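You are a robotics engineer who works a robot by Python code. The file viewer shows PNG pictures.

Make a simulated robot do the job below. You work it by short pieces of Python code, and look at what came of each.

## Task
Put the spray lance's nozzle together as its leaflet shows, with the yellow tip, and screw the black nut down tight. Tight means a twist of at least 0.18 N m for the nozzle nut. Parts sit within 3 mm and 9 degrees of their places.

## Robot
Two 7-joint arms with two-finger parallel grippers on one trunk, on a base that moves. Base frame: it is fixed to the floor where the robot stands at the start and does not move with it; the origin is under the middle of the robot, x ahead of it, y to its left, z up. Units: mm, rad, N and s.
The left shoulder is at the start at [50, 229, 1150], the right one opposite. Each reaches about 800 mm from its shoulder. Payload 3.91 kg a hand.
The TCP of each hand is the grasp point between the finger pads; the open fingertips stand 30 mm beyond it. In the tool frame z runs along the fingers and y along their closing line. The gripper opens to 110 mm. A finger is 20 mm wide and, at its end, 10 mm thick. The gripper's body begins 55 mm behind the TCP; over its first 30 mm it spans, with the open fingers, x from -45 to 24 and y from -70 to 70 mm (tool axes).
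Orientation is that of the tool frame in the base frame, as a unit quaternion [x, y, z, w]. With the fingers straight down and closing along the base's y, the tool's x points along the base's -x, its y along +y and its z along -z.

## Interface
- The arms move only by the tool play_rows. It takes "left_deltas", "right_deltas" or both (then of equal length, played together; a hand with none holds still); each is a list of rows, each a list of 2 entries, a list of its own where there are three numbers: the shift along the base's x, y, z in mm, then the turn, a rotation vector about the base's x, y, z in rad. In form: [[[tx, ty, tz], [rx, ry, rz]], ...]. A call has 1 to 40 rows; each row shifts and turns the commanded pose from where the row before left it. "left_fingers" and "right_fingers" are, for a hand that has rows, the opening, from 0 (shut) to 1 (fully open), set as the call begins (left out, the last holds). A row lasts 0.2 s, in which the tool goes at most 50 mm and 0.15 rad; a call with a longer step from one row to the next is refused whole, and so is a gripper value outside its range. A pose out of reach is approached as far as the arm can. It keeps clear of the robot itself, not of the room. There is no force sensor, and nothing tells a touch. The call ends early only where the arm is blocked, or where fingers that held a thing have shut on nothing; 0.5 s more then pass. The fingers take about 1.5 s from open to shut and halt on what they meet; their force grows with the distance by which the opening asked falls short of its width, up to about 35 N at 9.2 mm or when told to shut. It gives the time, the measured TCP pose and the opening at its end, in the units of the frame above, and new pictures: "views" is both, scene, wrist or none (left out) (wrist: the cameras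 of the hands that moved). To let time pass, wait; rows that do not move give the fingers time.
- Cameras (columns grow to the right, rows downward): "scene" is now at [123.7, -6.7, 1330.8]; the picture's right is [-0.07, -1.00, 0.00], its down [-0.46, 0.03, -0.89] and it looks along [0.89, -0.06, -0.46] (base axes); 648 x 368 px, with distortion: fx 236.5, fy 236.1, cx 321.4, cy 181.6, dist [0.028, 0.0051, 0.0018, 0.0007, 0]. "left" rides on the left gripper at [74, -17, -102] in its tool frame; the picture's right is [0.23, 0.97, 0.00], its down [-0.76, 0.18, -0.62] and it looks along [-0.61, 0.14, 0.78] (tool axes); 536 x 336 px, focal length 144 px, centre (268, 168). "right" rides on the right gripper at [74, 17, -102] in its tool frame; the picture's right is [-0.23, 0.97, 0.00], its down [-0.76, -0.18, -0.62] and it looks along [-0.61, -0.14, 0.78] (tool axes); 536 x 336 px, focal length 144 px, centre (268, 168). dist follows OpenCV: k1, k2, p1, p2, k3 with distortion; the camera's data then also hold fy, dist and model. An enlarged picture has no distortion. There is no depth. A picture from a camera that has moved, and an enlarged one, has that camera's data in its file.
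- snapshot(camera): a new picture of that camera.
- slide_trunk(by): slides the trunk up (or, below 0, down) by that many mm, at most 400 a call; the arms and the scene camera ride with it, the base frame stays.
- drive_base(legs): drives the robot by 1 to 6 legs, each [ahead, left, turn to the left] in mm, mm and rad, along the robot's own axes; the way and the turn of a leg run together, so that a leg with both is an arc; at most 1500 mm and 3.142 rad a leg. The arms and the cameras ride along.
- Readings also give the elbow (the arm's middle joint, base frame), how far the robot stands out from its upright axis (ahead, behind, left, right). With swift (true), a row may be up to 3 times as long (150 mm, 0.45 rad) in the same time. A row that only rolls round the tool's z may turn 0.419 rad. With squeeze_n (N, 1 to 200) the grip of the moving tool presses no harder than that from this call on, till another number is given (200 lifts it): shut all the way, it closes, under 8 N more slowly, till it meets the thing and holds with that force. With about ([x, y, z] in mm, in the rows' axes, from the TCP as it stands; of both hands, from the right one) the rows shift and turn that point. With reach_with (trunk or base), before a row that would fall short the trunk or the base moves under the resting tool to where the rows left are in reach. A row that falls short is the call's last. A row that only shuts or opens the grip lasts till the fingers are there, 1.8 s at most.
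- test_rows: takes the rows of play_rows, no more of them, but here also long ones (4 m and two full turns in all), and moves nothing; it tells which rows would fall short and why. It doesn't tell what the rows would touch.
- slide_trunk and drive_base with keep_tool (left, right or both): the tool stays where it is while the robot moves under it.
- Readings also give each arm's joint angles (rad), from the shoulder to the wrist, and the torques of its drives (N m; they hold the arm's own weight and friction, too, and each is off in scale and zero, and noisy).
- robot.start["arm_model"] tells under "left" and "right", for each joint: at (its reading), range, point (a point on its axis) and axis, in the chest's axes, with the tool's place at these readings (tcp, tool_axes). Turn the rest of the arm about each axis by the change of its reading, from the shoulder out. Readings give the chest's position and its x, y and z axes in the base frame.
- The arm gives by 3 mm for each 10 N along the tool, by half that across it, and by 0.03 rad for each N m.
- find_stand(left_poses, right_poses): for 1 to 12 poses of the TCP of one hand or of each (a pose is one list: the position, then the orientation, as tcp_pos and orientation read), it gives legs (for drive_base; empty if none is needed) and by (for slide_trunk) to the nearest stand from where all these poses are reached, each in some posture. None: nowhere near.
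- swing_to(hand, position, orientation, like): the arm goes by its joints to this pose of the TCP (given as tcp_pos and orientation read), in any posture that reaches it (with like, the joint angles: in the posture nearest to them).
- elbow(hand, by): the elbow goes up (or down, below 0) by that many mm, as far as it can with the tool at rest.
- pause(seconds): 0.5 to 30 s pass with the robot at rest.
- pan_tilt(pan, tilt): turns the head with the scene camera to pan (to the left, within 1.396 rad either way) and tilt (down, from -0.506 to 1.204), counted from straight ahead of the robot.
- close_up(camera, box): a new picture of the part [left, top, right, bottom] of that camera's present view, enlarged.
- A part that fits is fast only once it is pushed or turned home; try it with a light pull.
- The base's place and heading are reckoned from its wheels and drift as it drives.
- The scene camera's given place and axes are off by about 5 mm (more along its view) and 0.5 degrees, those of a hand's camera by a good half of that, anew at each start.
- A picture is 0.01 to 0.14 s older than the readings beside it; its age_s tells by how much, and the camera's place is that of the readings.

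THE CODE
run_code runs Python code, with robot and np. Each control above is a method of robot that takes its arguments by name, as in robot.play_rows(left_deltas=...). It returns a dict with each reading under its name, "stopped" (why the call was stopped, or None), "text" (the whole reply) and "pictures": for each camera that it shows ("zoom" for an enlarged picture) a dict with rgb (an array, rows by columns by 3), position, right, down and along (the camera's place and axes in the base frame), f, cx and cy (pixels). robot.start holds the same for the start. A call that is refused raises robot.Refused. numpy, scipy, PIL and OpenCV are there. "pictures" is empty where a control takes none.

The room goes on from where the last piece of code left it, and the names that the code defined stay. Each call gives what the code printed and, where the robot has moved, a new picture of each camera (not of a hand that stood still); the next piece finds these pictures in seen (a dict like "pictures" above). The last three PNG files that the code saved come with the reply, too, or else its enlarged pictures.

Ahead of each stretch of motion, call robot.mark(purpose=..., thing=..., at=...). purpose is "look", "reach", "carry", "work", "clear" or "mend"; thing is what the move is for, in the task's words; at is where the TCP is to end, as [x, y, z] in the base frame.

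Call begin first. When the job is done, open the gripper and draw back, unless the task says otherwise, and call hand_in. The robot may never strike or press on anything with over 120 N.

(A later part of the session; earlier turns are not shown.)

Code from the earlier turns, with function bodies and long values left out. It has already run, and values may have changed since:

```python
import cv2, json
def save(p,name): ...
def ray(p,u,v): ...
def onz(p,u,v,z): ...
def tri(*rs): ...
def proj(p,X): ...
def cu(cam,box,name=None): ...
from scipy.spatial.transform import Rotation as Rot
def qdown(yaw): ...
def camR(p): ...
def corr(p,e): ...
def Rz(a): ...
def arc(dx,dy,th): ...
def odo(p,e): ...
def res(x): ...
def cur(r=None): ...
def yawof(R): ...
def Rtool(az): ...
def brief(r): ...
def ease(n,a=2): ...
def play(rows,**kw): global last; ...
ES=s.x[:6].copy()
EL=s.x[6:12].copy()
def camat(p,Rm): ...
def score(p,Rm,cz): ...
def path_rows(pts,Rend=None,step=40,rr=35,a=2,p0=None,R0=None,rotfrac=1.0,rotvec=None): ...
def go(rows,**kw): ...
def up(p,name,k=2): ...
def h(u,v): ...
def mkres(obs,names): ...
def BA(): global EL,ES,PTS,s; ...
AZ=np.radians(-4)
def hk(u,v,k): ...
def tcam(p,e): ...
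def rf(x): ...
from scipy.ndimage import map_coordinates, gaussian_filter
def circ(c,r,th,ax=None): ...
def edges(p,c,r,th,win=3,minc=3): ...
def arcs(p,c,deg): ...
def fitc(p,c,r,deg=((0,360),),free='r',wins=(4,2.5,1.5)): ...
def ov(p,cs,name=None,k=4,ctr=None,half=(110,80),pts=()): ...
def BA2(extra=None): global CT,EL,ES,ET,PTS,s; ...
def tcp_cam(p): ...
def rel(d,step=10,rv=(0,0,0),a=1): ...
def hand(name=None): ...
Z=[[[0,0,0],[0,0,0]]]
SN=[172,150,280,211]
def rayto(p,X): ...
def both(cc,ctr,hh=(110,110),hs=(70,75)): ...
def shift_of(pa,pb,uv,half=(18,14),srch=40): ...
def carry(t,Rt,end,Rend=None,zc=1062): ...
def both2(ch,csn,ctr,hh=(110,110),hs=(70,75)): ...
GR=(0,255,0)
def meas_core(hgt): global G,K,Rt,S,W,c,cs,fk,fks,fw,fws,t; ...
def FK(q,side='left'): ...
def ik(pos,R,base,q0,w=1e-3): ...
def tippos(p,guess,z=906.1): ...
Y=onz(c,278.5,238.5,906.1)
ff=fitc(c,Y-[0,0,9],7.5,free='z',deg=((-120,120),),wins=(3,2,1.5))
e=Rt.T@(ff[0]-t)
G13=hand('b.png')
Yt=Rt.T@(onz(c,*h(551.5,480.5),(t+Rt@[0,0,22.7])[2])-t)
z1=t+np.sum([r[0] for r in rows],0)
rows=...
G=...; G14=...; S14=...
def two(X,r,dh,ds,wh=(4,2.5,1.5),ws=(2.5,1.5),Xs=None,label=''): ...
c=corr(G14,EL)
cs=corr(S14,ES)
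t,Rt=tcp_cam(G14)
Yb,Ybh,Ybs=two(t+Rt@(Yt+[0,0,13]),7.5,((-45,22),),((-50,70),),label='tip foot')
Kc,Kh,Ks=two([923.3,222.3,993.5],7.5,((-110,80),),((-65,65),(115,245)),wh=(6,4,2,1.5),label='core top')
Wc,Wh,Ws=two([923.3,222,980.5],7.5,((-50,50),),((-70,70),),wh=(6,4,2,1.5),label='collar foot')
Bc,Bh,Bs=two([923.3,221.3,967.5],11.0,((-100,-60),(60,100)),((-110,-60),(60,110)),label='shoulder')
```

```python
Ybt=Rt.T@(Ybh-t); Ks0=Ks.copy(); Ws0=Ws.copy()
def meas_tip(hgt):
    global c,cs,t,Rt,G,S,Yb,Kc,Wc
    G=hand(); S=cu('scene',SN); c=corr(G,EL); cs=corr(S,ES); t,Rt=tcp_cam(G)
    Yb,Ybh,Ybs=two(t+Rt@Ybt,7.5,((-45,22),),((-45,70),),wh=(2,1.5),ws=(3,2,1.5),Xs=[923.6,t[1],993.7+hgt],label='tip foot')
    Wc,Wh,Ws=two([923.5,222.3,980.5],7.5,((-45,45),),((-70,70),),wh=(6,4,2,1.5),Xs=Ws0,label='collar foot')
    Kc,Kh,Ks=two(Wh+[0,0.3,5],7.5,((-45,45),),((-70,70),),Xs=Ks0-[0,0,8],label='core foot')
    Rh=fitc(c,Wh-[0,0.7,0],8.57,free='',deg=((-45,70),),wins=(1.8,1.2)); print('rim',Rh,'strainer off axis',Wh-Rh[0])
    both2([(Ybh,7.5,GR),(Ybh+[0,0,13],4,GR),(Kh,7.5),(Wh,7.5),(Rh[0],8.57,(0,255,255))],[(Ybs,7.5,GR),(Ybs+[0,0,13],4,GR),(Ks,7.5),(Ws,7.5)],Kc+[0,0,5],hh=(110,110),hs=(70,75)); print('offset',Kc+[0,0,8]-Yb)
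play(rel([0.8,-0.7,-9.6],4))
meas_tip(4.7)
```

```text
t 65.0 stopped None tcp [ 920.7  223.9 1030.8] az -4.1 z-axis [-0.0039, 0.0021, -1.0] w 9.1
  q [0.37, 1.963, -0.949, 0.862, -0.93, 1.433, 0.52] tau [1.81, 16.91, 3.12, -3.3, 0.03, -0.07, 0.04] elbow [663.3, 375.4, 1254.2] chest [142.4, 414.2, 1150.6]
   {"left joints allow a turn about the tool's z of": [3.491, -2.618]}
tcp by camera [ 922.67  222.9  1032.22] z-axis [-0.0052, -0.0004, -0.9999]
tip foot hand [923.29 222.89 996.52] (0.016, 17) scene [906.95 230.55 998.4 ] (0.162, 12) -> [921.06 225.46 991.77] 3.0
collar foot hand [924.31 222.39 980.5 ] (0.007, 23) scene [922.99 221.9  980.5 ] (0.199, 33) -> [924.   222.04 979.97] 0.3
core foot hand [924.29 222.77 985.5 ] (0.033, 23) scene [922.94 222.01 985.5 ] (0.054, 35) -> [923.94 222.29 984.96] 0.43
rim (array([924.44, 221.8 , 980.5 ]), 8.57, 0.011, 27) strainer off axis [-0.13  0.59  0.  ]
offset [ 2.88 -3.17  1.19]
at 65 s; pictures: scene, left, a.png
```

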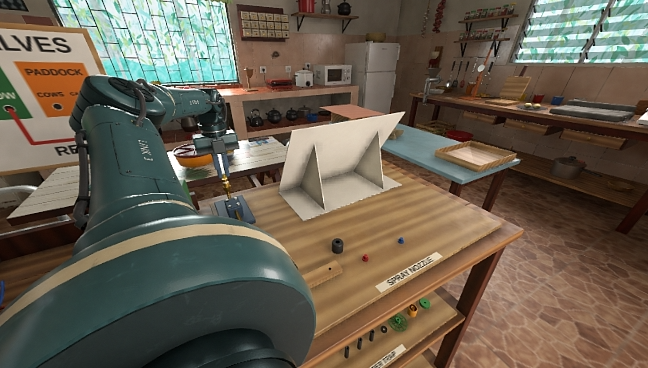

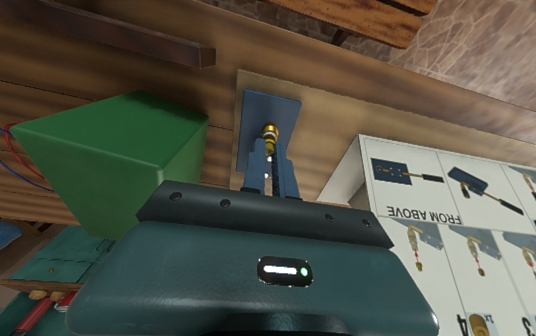

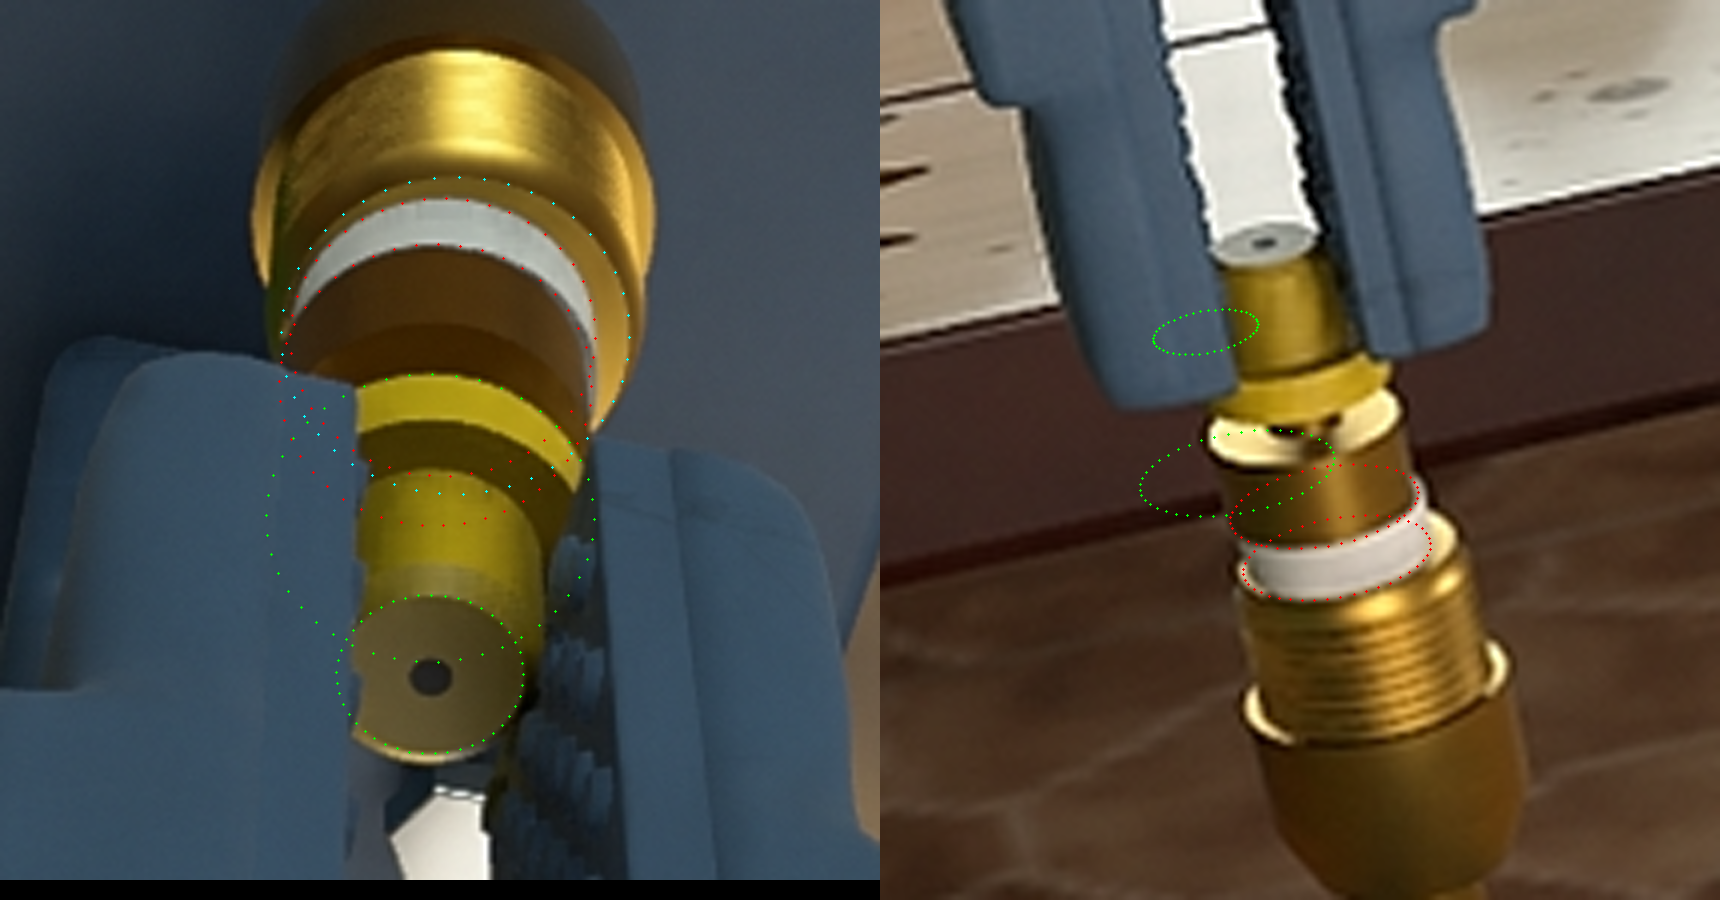

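```python
def darkspot(p,uv,rad=5,sig=1.2):
    g=p['rgb'].astype(float).mean(2); d=gaussian_filter(g,sig*2)-gaussian_filter(g,sig)
    us=np.arange(-rad,rad+.01,.1); U,V=np.meshgrid(uv[0]+us,uv[1]+us); m=map_coordinates(d,[V,U],order=3); i=np.unravel_index(m.argmax(),m.shape); return np.array([U[i],V[i]])
ORI=h(551.5,478.5)
def meas_tip(new=True):
    global c,cs,t,Rt,G,S,Yb,Kc,Wc
    if new: G=hand(); S=cu('scene',SN)
    c=corr(G,EL); cs=corr(S,ES); t,Rt=tcp_cam(G)
    uh=darkspot(G,ORI,5,3); us,sc=shift_of(S14,S,h(602,250),half=(7,4),srch=45) if False else (None,0)
    g=proj(cs,t+Rt@Yt); T=S14['rgb'][121:130,294:309]; x0,y0=int(g[0])-14,int(g[1])-10
    m=cv2.matchTemplate(S['rgb'][y0:y0+21,x0:x0+29],T,cv2.TM_CCOEFF_NORMED); l=cv2.minMaxLoc(m)[3]
    us=darkspot(S,(x0+l[0]+7,y0+l[1]+4),1.5,0.9)
    Ytop,e=tri(ray(c,*uh),ray(cs,*us)); print('tip top',Ytop,e,uh-ORI,m.max()); Yb=Ytop-[0,0,13.2]
    Wc,Wh,Ws=two([923.8,222.3,980.5],7.5,((-45,45),),((-70,70),),wh=(6,4,2,1.5),Xs=Ws0,label='collar foot')
    Kc,Kh,Ks=two(Wh+[0,0.3,5],7.5,((-45,45),),((-70,70),),Xs=Ks0-[0,0,8],label='core foot')
    Rh=fitc(c,Wh-[0,0.5,0],8.57,free='',deg=((-45,70),),wins=(1.8,1.2)); print('strainer off axis',Wh-Rh[0])
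    both2([(Yb,7.5,GR),(Ytop,4,GR),(Kh,7.5),(Wh,7.5),(Rh[0],8.57,(0,255,255))],[(Yb,7.5,GR),(Ytop,4,GR),(Ks,7.5),(Ws,7.5)],Kc+[0,0,5],hh=(110,110),hs=(70,75)); print('offset',Kc+[0,0,8]-Yb)
meas_tip(False)
```

```text
tip top [ 923.55  222.47 1010.13] [0.45, 0.45] [-0.3 -0.2] 0.9725591
collar foot hand [924.3  222.42 980.5 ] (0.025, 23) scene [922.99 221.9  980.5 ] (0.199, 33) -> [923.99 222.06 979.97] 0.32
core foot hand [924.29 222.77 985.5 ] (0.033, 23) scene [922.94 222.01 985.5 ] (0.054, 35) -> [923.94 222.29 984.96] 0.43
strainer off axis [-0.13  0.62  0.  ]
offset [ 0.4  -0.18 -3.97]
at 65 s; pictures: a.png
```

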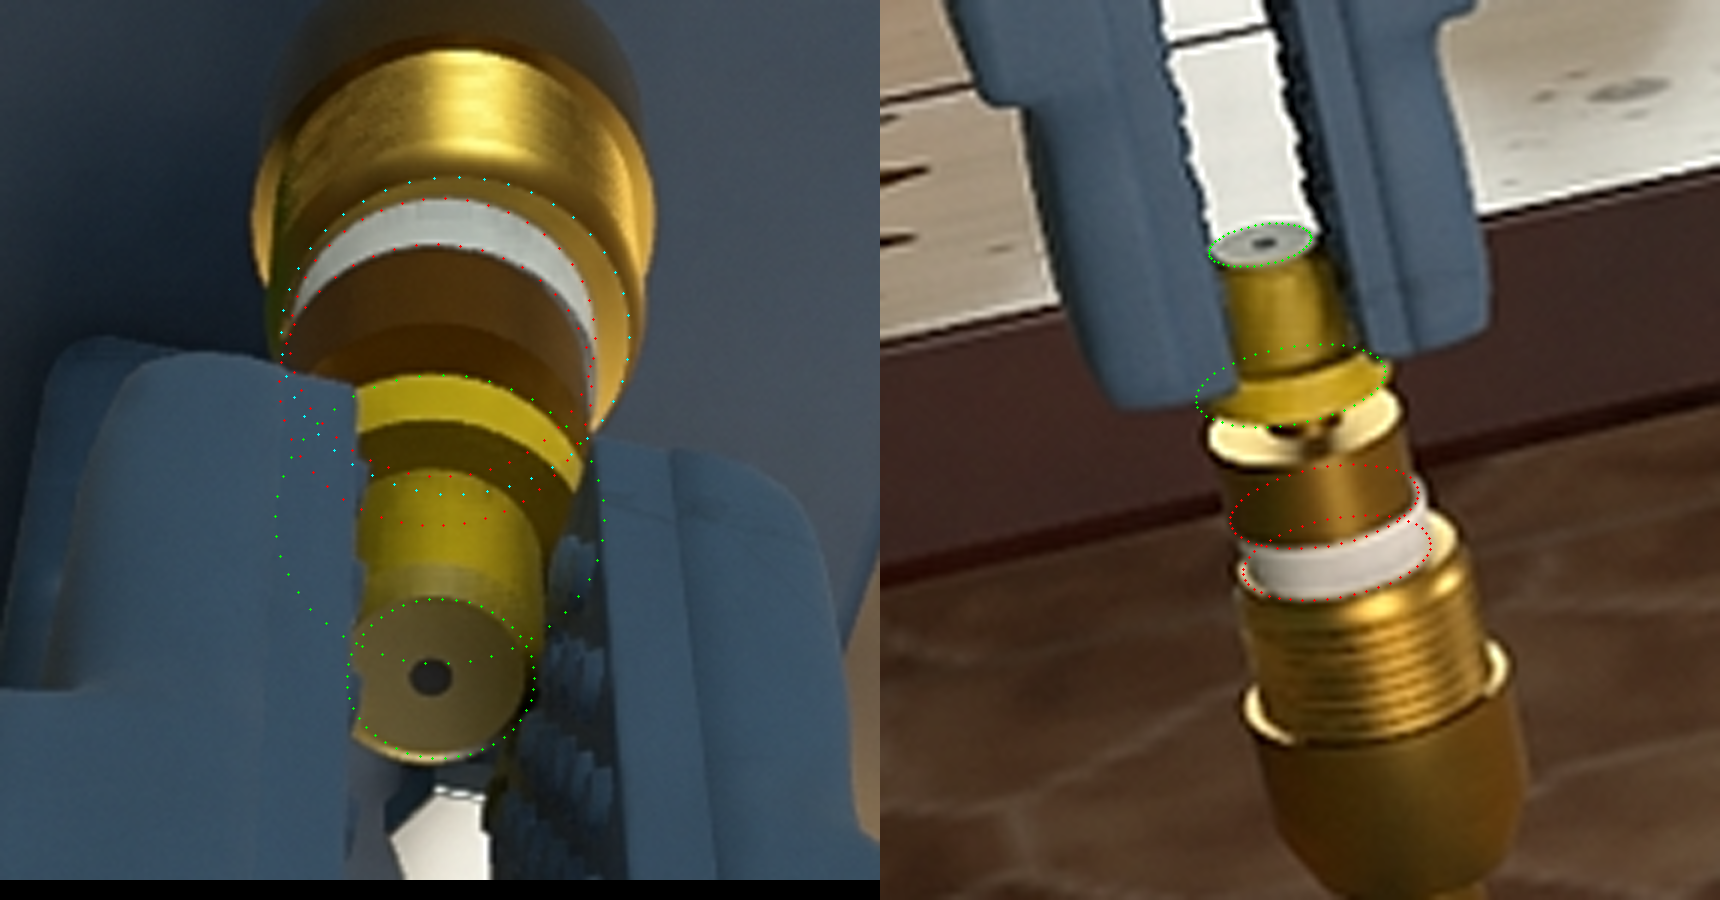

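```python
robot.mark(purpose='work',thing='yellow tip',at=[923,222,1027])
play([[[0.4,-0.4,-1.0],[0,0,0]],[[0,-0.2,-1.4],[0,0,0]],[[0,-0.4,-1.2],[0,0,0]],[[0,0,-1.4],[0,0,0]]])
meas_tip()
```

```text
t 66.4 stopped None tcp [ 922.2  222.  1027.4] az -4.0 z-axis [-0.002, 0.0001, -1.0] w 9.1
  q [0.367, 1.953, -0.948, 0.857, -0.934, 1.426, 0.52] tau [1.73, 15.89, 2.81, -2.8, 0.05, -0.03, 0.04] elbow [666.7, 375.2, 1249.7] chest [142.2, 414.2, 1150.6]
   {"left joints allow a turn about the tool's z of": [3.491, -2.618]}
tcp by camera [ 922.2   222.86 1029.18] z-axis [-0.0021, 0.0001, -0.9999]
tip top [ 923.66  221.77 1008.15] [1.22, 1.22] [-0.3 -0.2] 0.43232644
collar foot hand [923.21 223.38 980.5 ] (0.001, 23) scene [923.61 221.61 980.5 ] (0.196, 32) -> [923.16 222.54 980.66] 0.86
core foot hand [923.07 223.36 985.5 ] (0.003, 23) scene [923.47 221.33 985.5 ] (0.011, 35) -> [922.99 222.39 985.66] 0.99
strainer off axis [0.21 0.4  0.  ]
offset [-0.67  0.62 -1.3 ]
at 66 s; pictures: scene, left, a.png
```

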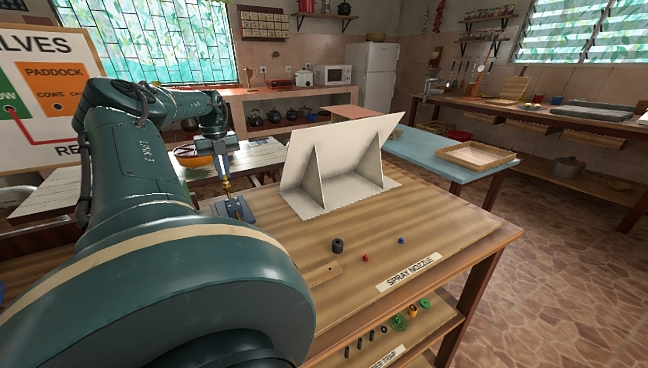

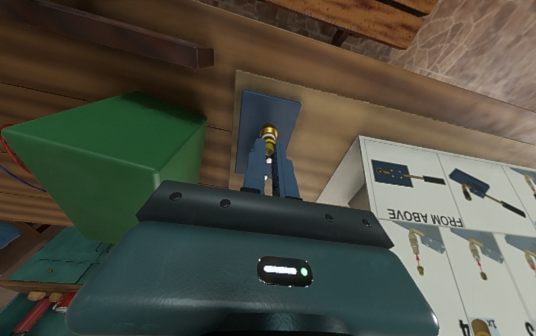

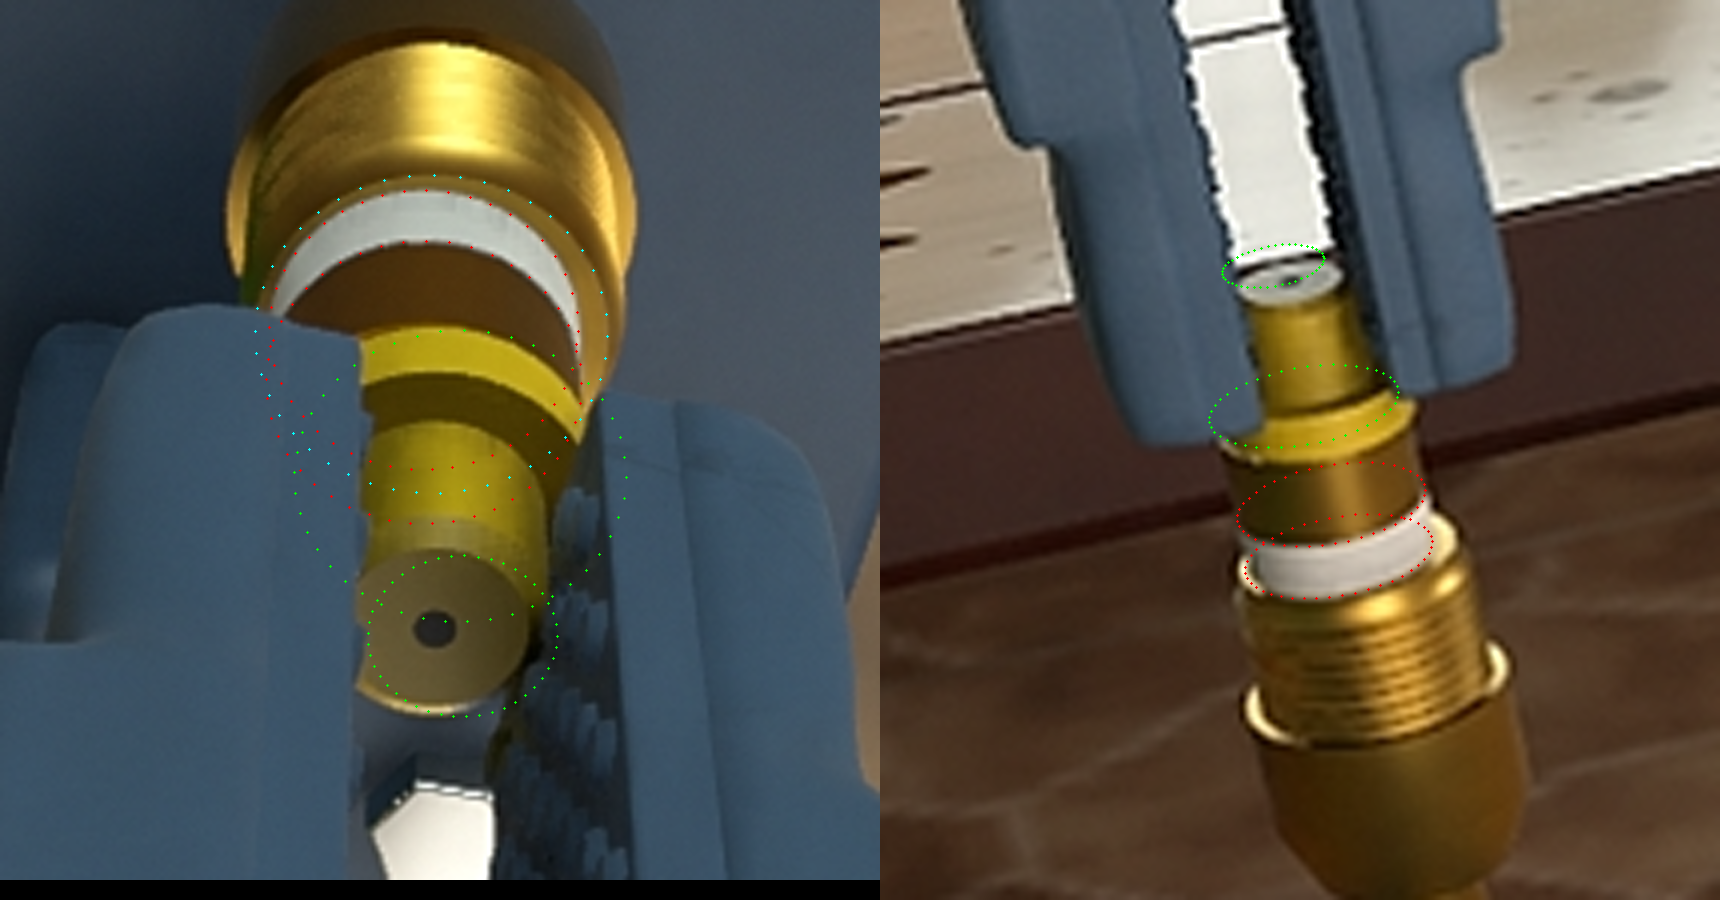

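```python
ctr=proj(cs,Kc+[0,0,5]); x0=int(ctr[0]-70); y0=int(ctr[1]-75)
us=darkspot(S,hk(1290-880,281,6)+[x0,y0],1,0.8); print(us,hk(1290-880,281,6)+[x0,y0])
Ytop,e=tri(ray(c,*(np.array(ORI)+[-.3,-.2])),ray(cs,*us)); print(Ytop,e,'offset',Kc+[0,0,8]-(Ytop-[0,0,13.2]),'tip off axis',Ytop-(Wc-[0.21,0.4,0]))
```

```text
[310.02 150.42] [309.92 150.42]
[ 922.79  221.82 1006.69] [1.03, 1.03] offset [0.2  0.57 0.16] tip off axis [-0.16 -0.32 26.03]
at 66 s; pictures: none, as the robot has not moved
```

```python
robot.mark(purpose='clear',thing='yellow tip',at=[923,222,1065])
play([[[0,0,0.8],[0,0,0]]]+Z*2,left_fingers=44/110)
GT=hand('a.png'); ST=cu('scene',SN); t,Rt=tcp_cam(GT)
SU=cu('scene',[290,225,398,286]); cs=corr(SU,ES); fu=fitc(cs,PTS['nut'],5.6,free='',wins=(5,3,2)); print(fu); ov(cs,[(fu[0],5.6),(fu[0],12.9)],'b.png'); up(ST,'c.png')
```

```text
t 67.8 stopped None tcp [ 921.9  221.6 1026.6] az -4.0 z-axis [-0.002, 0.0001, -1.0] w 44.1
  q [0.368, 1.955, -0.951, 0.86, -0.932, 1.424, 0.522] tau [1.24, 16.59, 3.5, -3.47, -0.03, 0.02, 0.04] elbow [666.7, 375.2, 1249.7] chest [142.4, 414.2, 1150.6]
   {"left joints allow a turn about the tool's z of": [3.491, -2.618]}
tcp by camera [ 921.89  220.54 1028.85] z-axis [-0.0029, -0.0005, -1.0]
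(array([572.57,  50.76, 919.43]), 5.6, 0.035, 90)
at 68 s; pictures: scene, left, a.png, b.png, c.png
```

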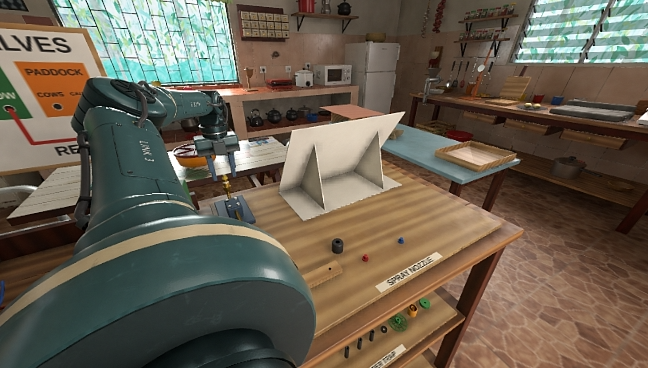

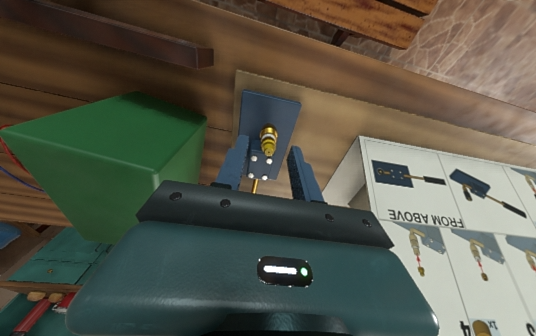

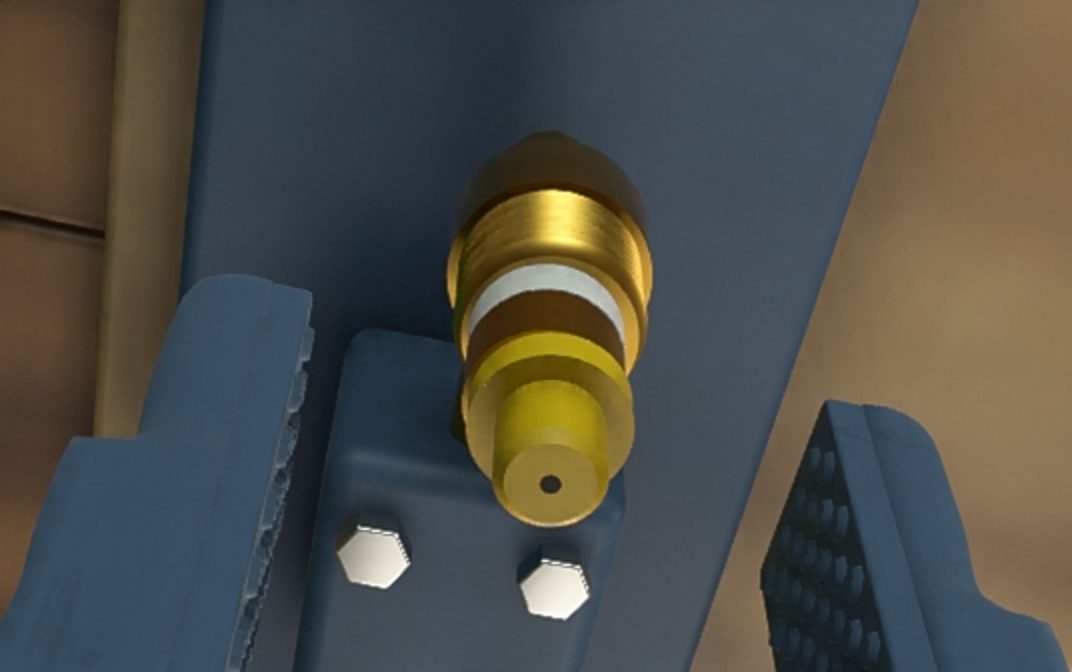

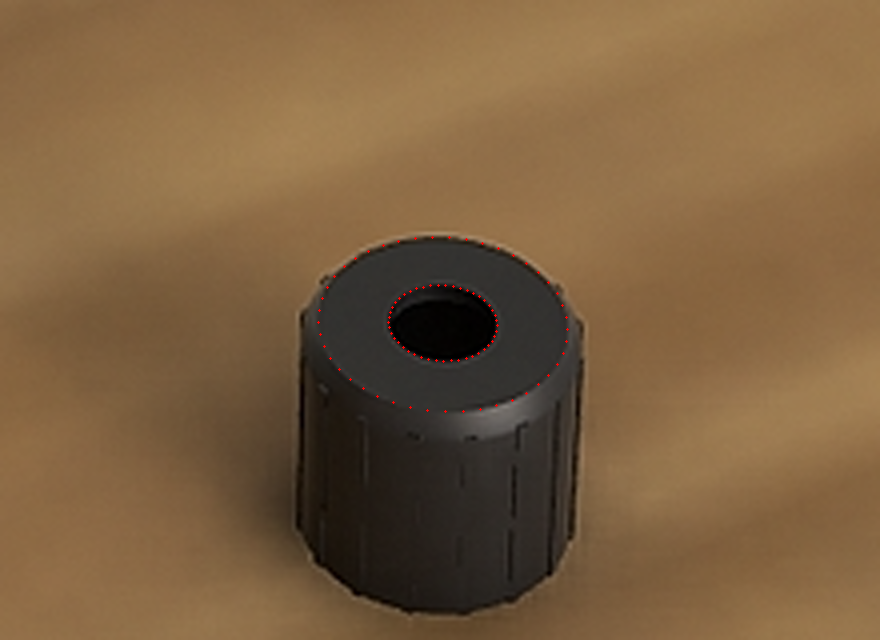

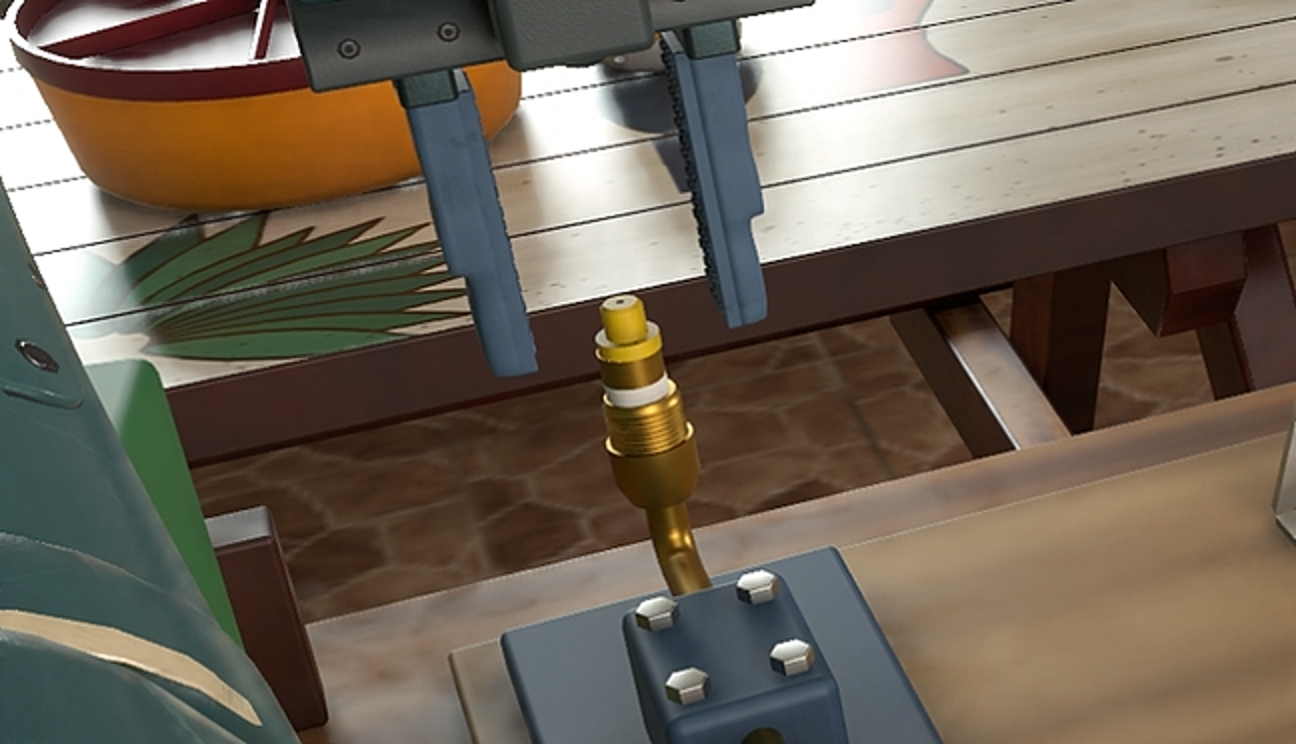

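```python
U0=np.array([572.7,51.0,919.5])
robot.mark(purpose='reach',thing='black nut',at=[573,51,933])
go(path_rows([[t[0],t[1],1075],[690,190,1065],[U0[0],U0[1],1025],[U0[0],U0[1],956]],Rtool(AZ),p0=t,R0=Rot.from_matrix(Rt),rr=40,step=38,a=3)+Z)
G15=hand('b.png'); S15=cu('scene',[290,215,398,276]); c=corr(G15,EL); cs=corr(S15,ES); t,Rt=tcp_cam(G15)
U,Uh,Us=two(U0,5.6,((0,360),),((0,360),),wh=(9,5,3,1.5),label='nut'); print('offset',U-(t+Rt@[0,0,14]),'hand only',Uh-(t+Rt@[0,0,14]))
print(fitc(c,Uh,12.87,free='z'))
both2([(Uh,5.6),(Uh,12.87),(Uh-[0,0,26.5],14.3,GR)],[(Us,5.6),(Us,12.87),(Us-[0,0,26.5],14.3,GR)],U-[0,0,10],hh=(120,120))
```

```text
t 71.7 stopped None tcp [573.1  49.9 954.4] az -3.9 z-axis [0.004, -0.0001, -1.0] w 44.1
  q [-0.202, 2.094, -0.19, 1.979, -1.206, 1.021, 1.84] tau [6.57, 10.39, 4.54, -1.74, -0.12, -0.06, 0.08] elbow [643.0, 302.6, 1293.0] chest [144.1, 414.6, 1151.1]
   {"left joints allow a turn about the tool's z of": [4.887, -1.571]}
tcp by camera [573.26  47.84 955.09] z-axis [0.0021, -0.0022, -1.0]
nut hand [573.09  49.67 919.5 ] (0.055, 90) scene [572.55  50.82 919.5 ] (0.04, 90) -> [572.98  49.99 918.93] 0.41
offset [ -0.31   2.18 -22.16] hand only [ -0.21   1.86 -21.59]
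(array([573.02,  49.65, 919.35]), 12.87, 0.022, 80)
at 72 s; pictures: scene, left, b.png, a.png
```

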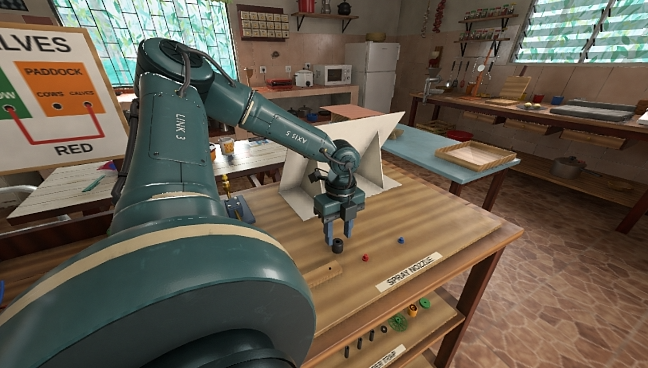

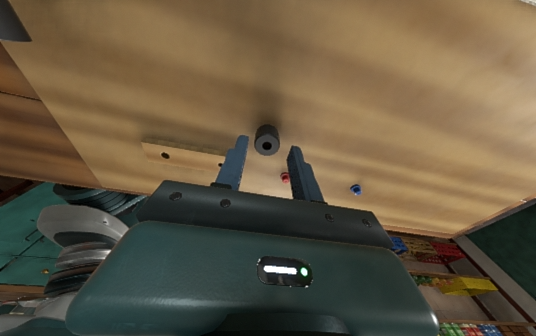

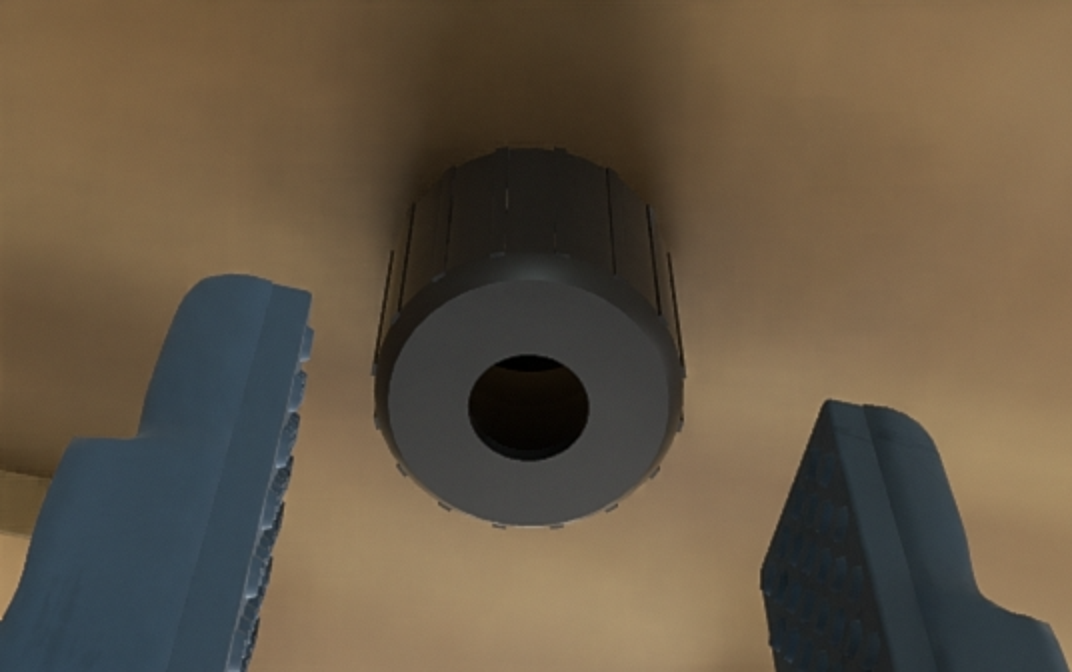

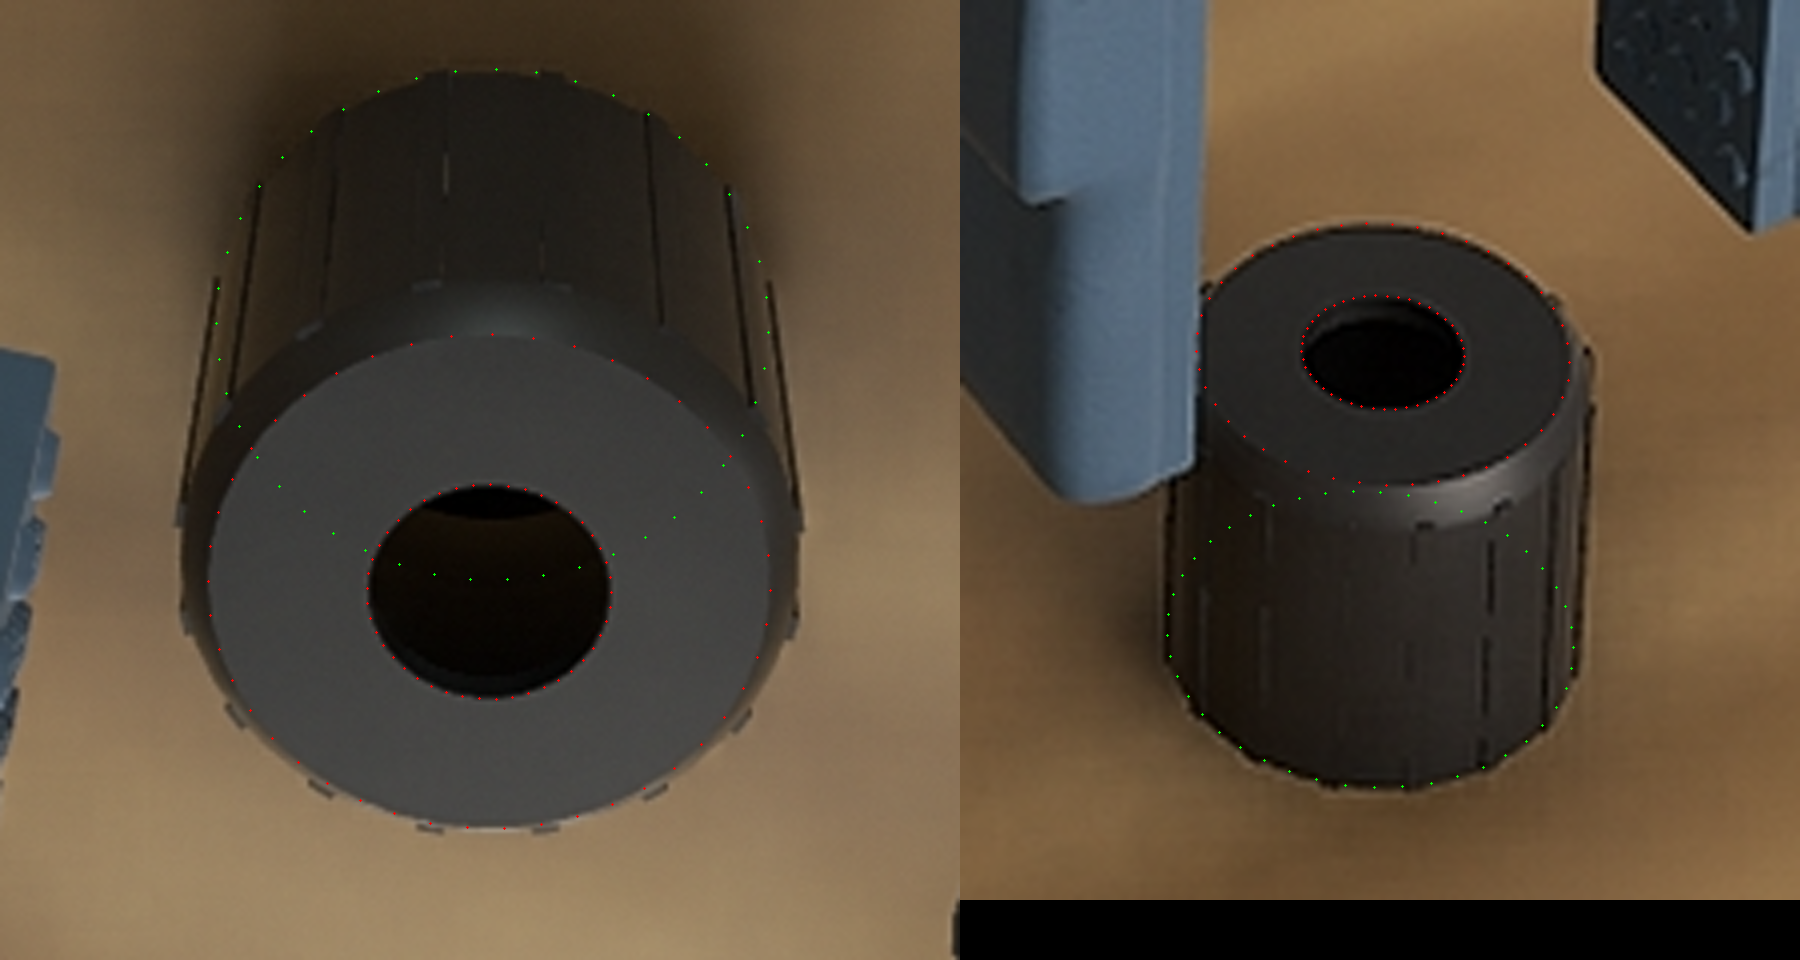

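```python
play(rel([-0.3,1.8,-21.8],8))
HB=[223,118,312.3,174]
def nut_in_tool(guess=(0,0,14),wins=(9,5,3,1.5),deg=((-65,65),(120,240))):
    global G,c,t,Rt
    G=hand(); c=corr(G,EL); t,Rt=tcp_cam(G)
    a=fitc(c,t+Rt@np.array(guess,float),5.6,free='',wins=wins); b=fitc(c,a[0],12.87,free='z',deg=deg,wins=(2.5,1.5))
    e=Rt.T@(b[0]-t); print('nut top in tool',e,b[2:],'hole',Rt.T@(a[0]-t),a[2:]); return e
e=nut_in_tool()
if abs(e[0])<1.0 and abs(e[1])<1.5:
    play(Z,left_fingers=0,squeeze_n=14); e=nut_in_tool(e)
P=t+Rt@e; ov(c,[(P,5.6),(P,12.87),(P+Rt@[0,0,26.5],14.3,GR)],'a.png',half=(130,120))
```

```text
t 73.0 stopped None tcp [572.4  53.6 932. ] az -4.0 z-axis [0.004, -0.0001, -1.0] w 44.1
  q [-0.26, 2.075, -0.19, 1.988, -1.253, 0.969, 1.866] tau [7.38, 9.59, 4.48, -1.81, -0.01, 0.0, -0.02] elbow [644.1, 293.4, 1287.7] chest [144.2, 414.6, 1151.1]
   {"left joints allow a turn about the tool's z of": [4.887, -1.571]}
tcp by camera [573.66  52.34 934.38] z-axis [0.0032, 0.0001, -1.0]
nut top in tool [ 0.47  1.05 13.58] (0.035, 54) hole [ 0.18  1.09 14.  ] (0.045, 90)
t 74.3 stopped None tcp [572.4  53.6 931.9] az -4.0 z-axis [0.004, -0.0001, -1.0] w 28.7
  q [-0.26, 2.075, -0.19, 1.988, -1.255, 0.969, 1.866] tau [7.13, 10.14, 4.27, -2.14, 0.02, 0.03, 0.02] elbow [644.1, 293.4, 1287.7] chest [144.2, 414.6, 1151.1]
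   {"left joints allow a turn about the tool's z of": [4.887, -1.571]}
tcp by camera [573.74  52.32 934.29] z-axis [0.003, -0.0001, -1.0]
nut top in tool [ 0.35 -0.2  13.72] (0.017, 54) hole [ 0.46 -0.2  13.58] (0.049, 90)
at 74 s; pictures: scene, left, a.png
```

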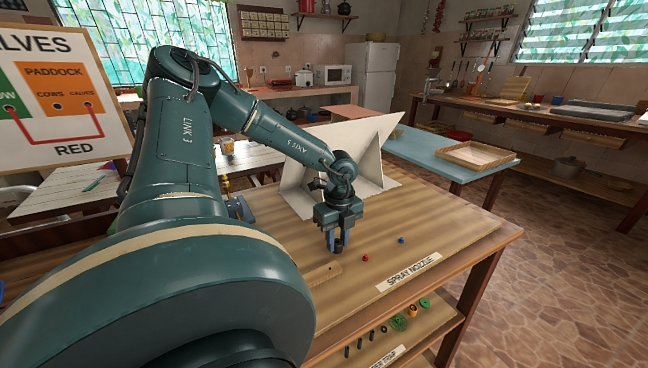

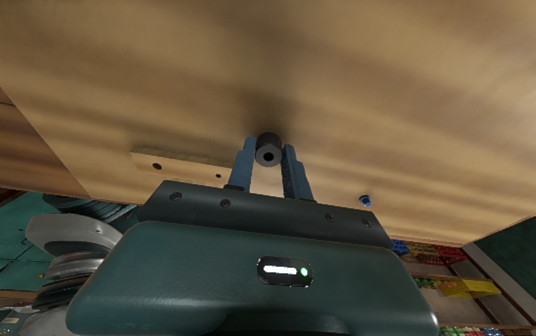

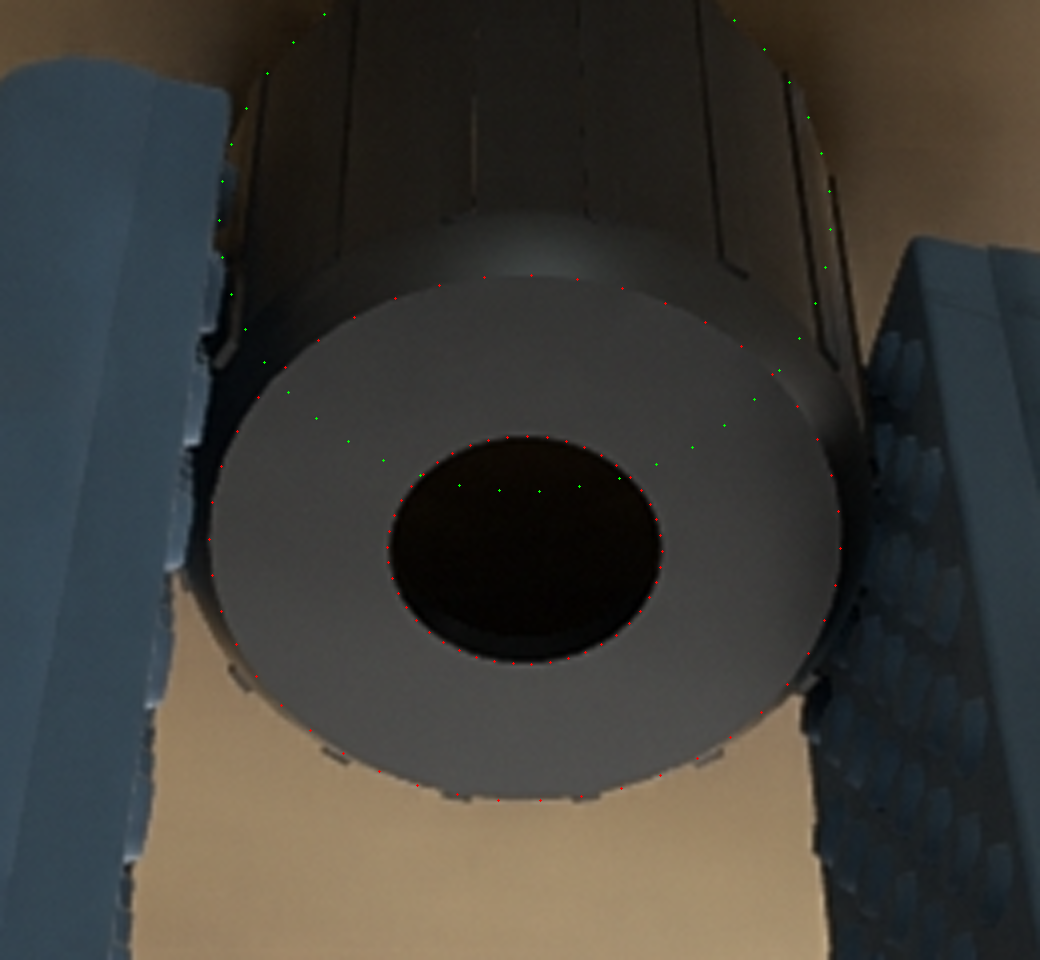

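```python
Ut=e.copy(); AZ2=np.radians(124)
robot.mark(purpose='carry',thing='black nut',at=[923,221,1021])
rows=rel([0,0,16],8)[:-1]; z1=t+np.sum([r[0] for r in rows],0)
rows+=path_rows([[t[0],t[1],1020],[690,190,1070],[923.3,221.3,1088],[923.3,221.3,1058]],Rtool(AZ2),p0=z1,R0=Rot.from_matrix(Rt),rr=50,step=38)+Z
go(rows)
HB=[223,106,312.3,162]; SN=[172,143,280,204]
G16=hand('b.png'); S16=cu('scene',SN); up(S16,'c.png')
```

```text
t 79.1 stopped None tcp [ 921.4  221.9 1056.6] az 124.1 z-axis [-0.0026, 0.0036, -1.0] w 28.3
  q [0.222, 2.011, -0.895, 0.815, -0.819, 1.457, 2.71] tau [1.16, 17.28, 3.01, -4.13, 0.01, 0.1, -0.03] elbow [659.8, 363.3, 1269.7] chest [144.2, 414.6, 1151.4]
   {"left joints allow a turn about the tool's z of": [5.76, -0.349]}
tcp by camera [ 921.77  222.12 1057.25] z-axis [-0.0016, 0.0055, -1.0]
at 79 s; pictures: scene, left, b.png, c.png
```

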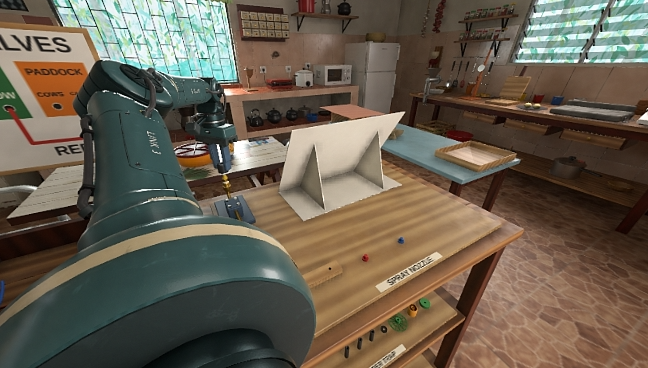

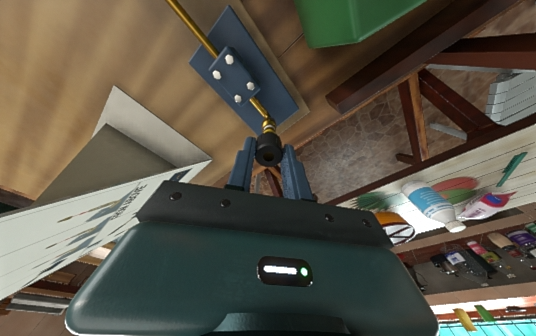

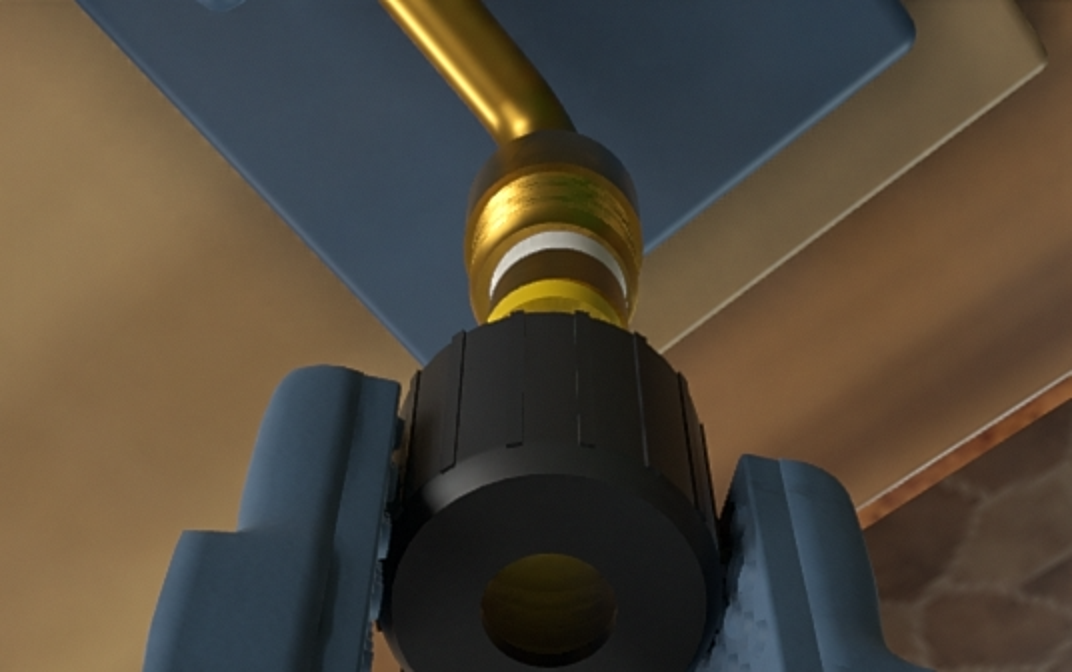

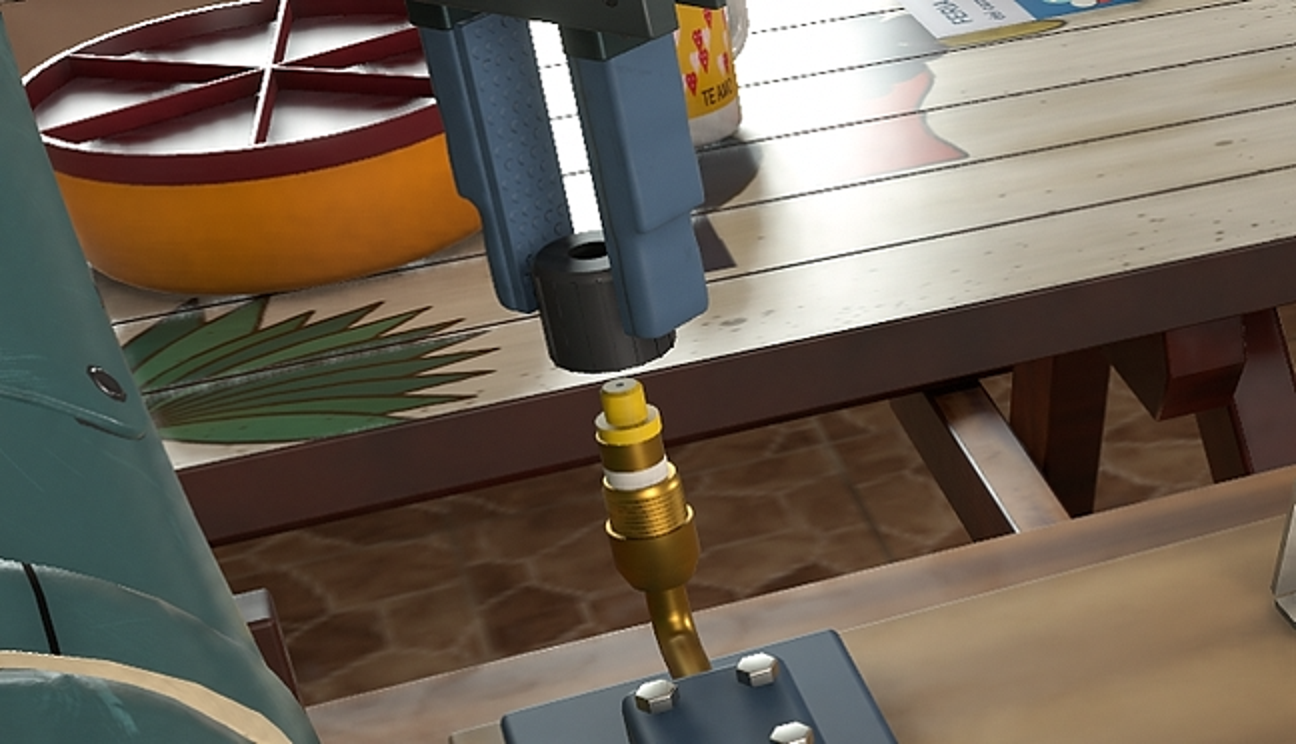

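```python
c=corr(G16,EL); cs=corr(S16,ES); t,Rt=tcp_cam(G16)
a=fitc(c,t+Rt@Ut,12.87,free='',deg=((-90,90),),wins=(3,1.5)); print('nut top in tool',Rt.T@(a[0]-t),a[2:])
print('r bottom scene',fitc(cs,t+Rt@(Ut+[0,0,26.5]),14.4,free='r',deg=((-85,85),),wins=(4,2,1.5)))
Ub,Ubh,Ubs=two(t+Rt@(Ut+[0,0,26.5]),14.4,((-60,60),),((-85,85),),ws=(4,2,1.5),label='nut foot')
Uo,Uoh,Uos=two(t+Rt@Ut,5.6,((-70,70),),((-170,20),),ws=(3,2,1.5),label='nut hole')
Wc,Wh,Ws=two([923.3,221.8,980.6],7.5,((-55,55),),((-70,70),),wh=(4,2,1.5),label='collar foot')
Kc,Kh,Ks=two(Wh+[0,0,5],7.5,((-55,55),),((-70,70),),Xs=Ws+[0,0,5],label='core foot')
Yc,Yh,Ys=two(Wh+[-.3,-.7,13],7.5,((-55,55),),((-70,70),),Xs=Ws+[-.3,-.7,13],label='tip foot')
both2([(Ubh,14.4,GR),(Uoh,5.6,GR),(Kh,7.5),(Wh,7.5),(Yh,7.5)],[(Ubs,14.4,GR),(Uos,5.6,GR),(Ks,7.5),(Ws,7.5),(Ys,7.5)],Ub-[0,0,5],hh=(110,130),hs=(70,85))
print('offset to tip foot',Yc-Ub,'to body',Wc-[.2,.4,0]-Ub,'nut axis',Uo-Ub)
```

```text
nut top in tool [ 0.36 -0.15 13.72] (0.015, 41)
r bottom scene (array([ 923.23,  220.56, 1017.03]), 14.558, 0.039, 43)
nut foot hand [ 921.53  222.28 1017.03] (0.026, 23) scene [ 923.03  220.59 1017.03] (0.009, 43) -> [ 921.49  221.58 1017.45] 0.8
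nut hole hand [ 921.39  222.44 1043.53] (0.013, 33) scene [ 923.06  220.49 1043.53] (0.012, 48) -> [ 921.49  221.55 1043.78] 0.91
collar foot hand [923.94 221.72 980.6 ] (0.014, 28) scene [923.79 221.61 980.6 ] (0.183, 31) -> [923.98 221.63 980.49] 0.06
core foot hand [924.61 220.34 985.6 ] (0.026, 28) scene [923.52 221.45 985.6 ] (0.01, 35) -> [924.71 220.76 985.17] 0.53
tip foot hand [923.5  221.45 993.6 ] (0.022, 25) scene [923.05 221.1  993.6 ] (0.078, 35) -> [923.65 221.17 993.26] 0.17
offset to tip foot [  2.16  -0.42 -24.19] to body [  2.29  -0.35 -36.96] nut axis [ 0.   -0.03 26.33]
at 79 s; pictures: a.png
```

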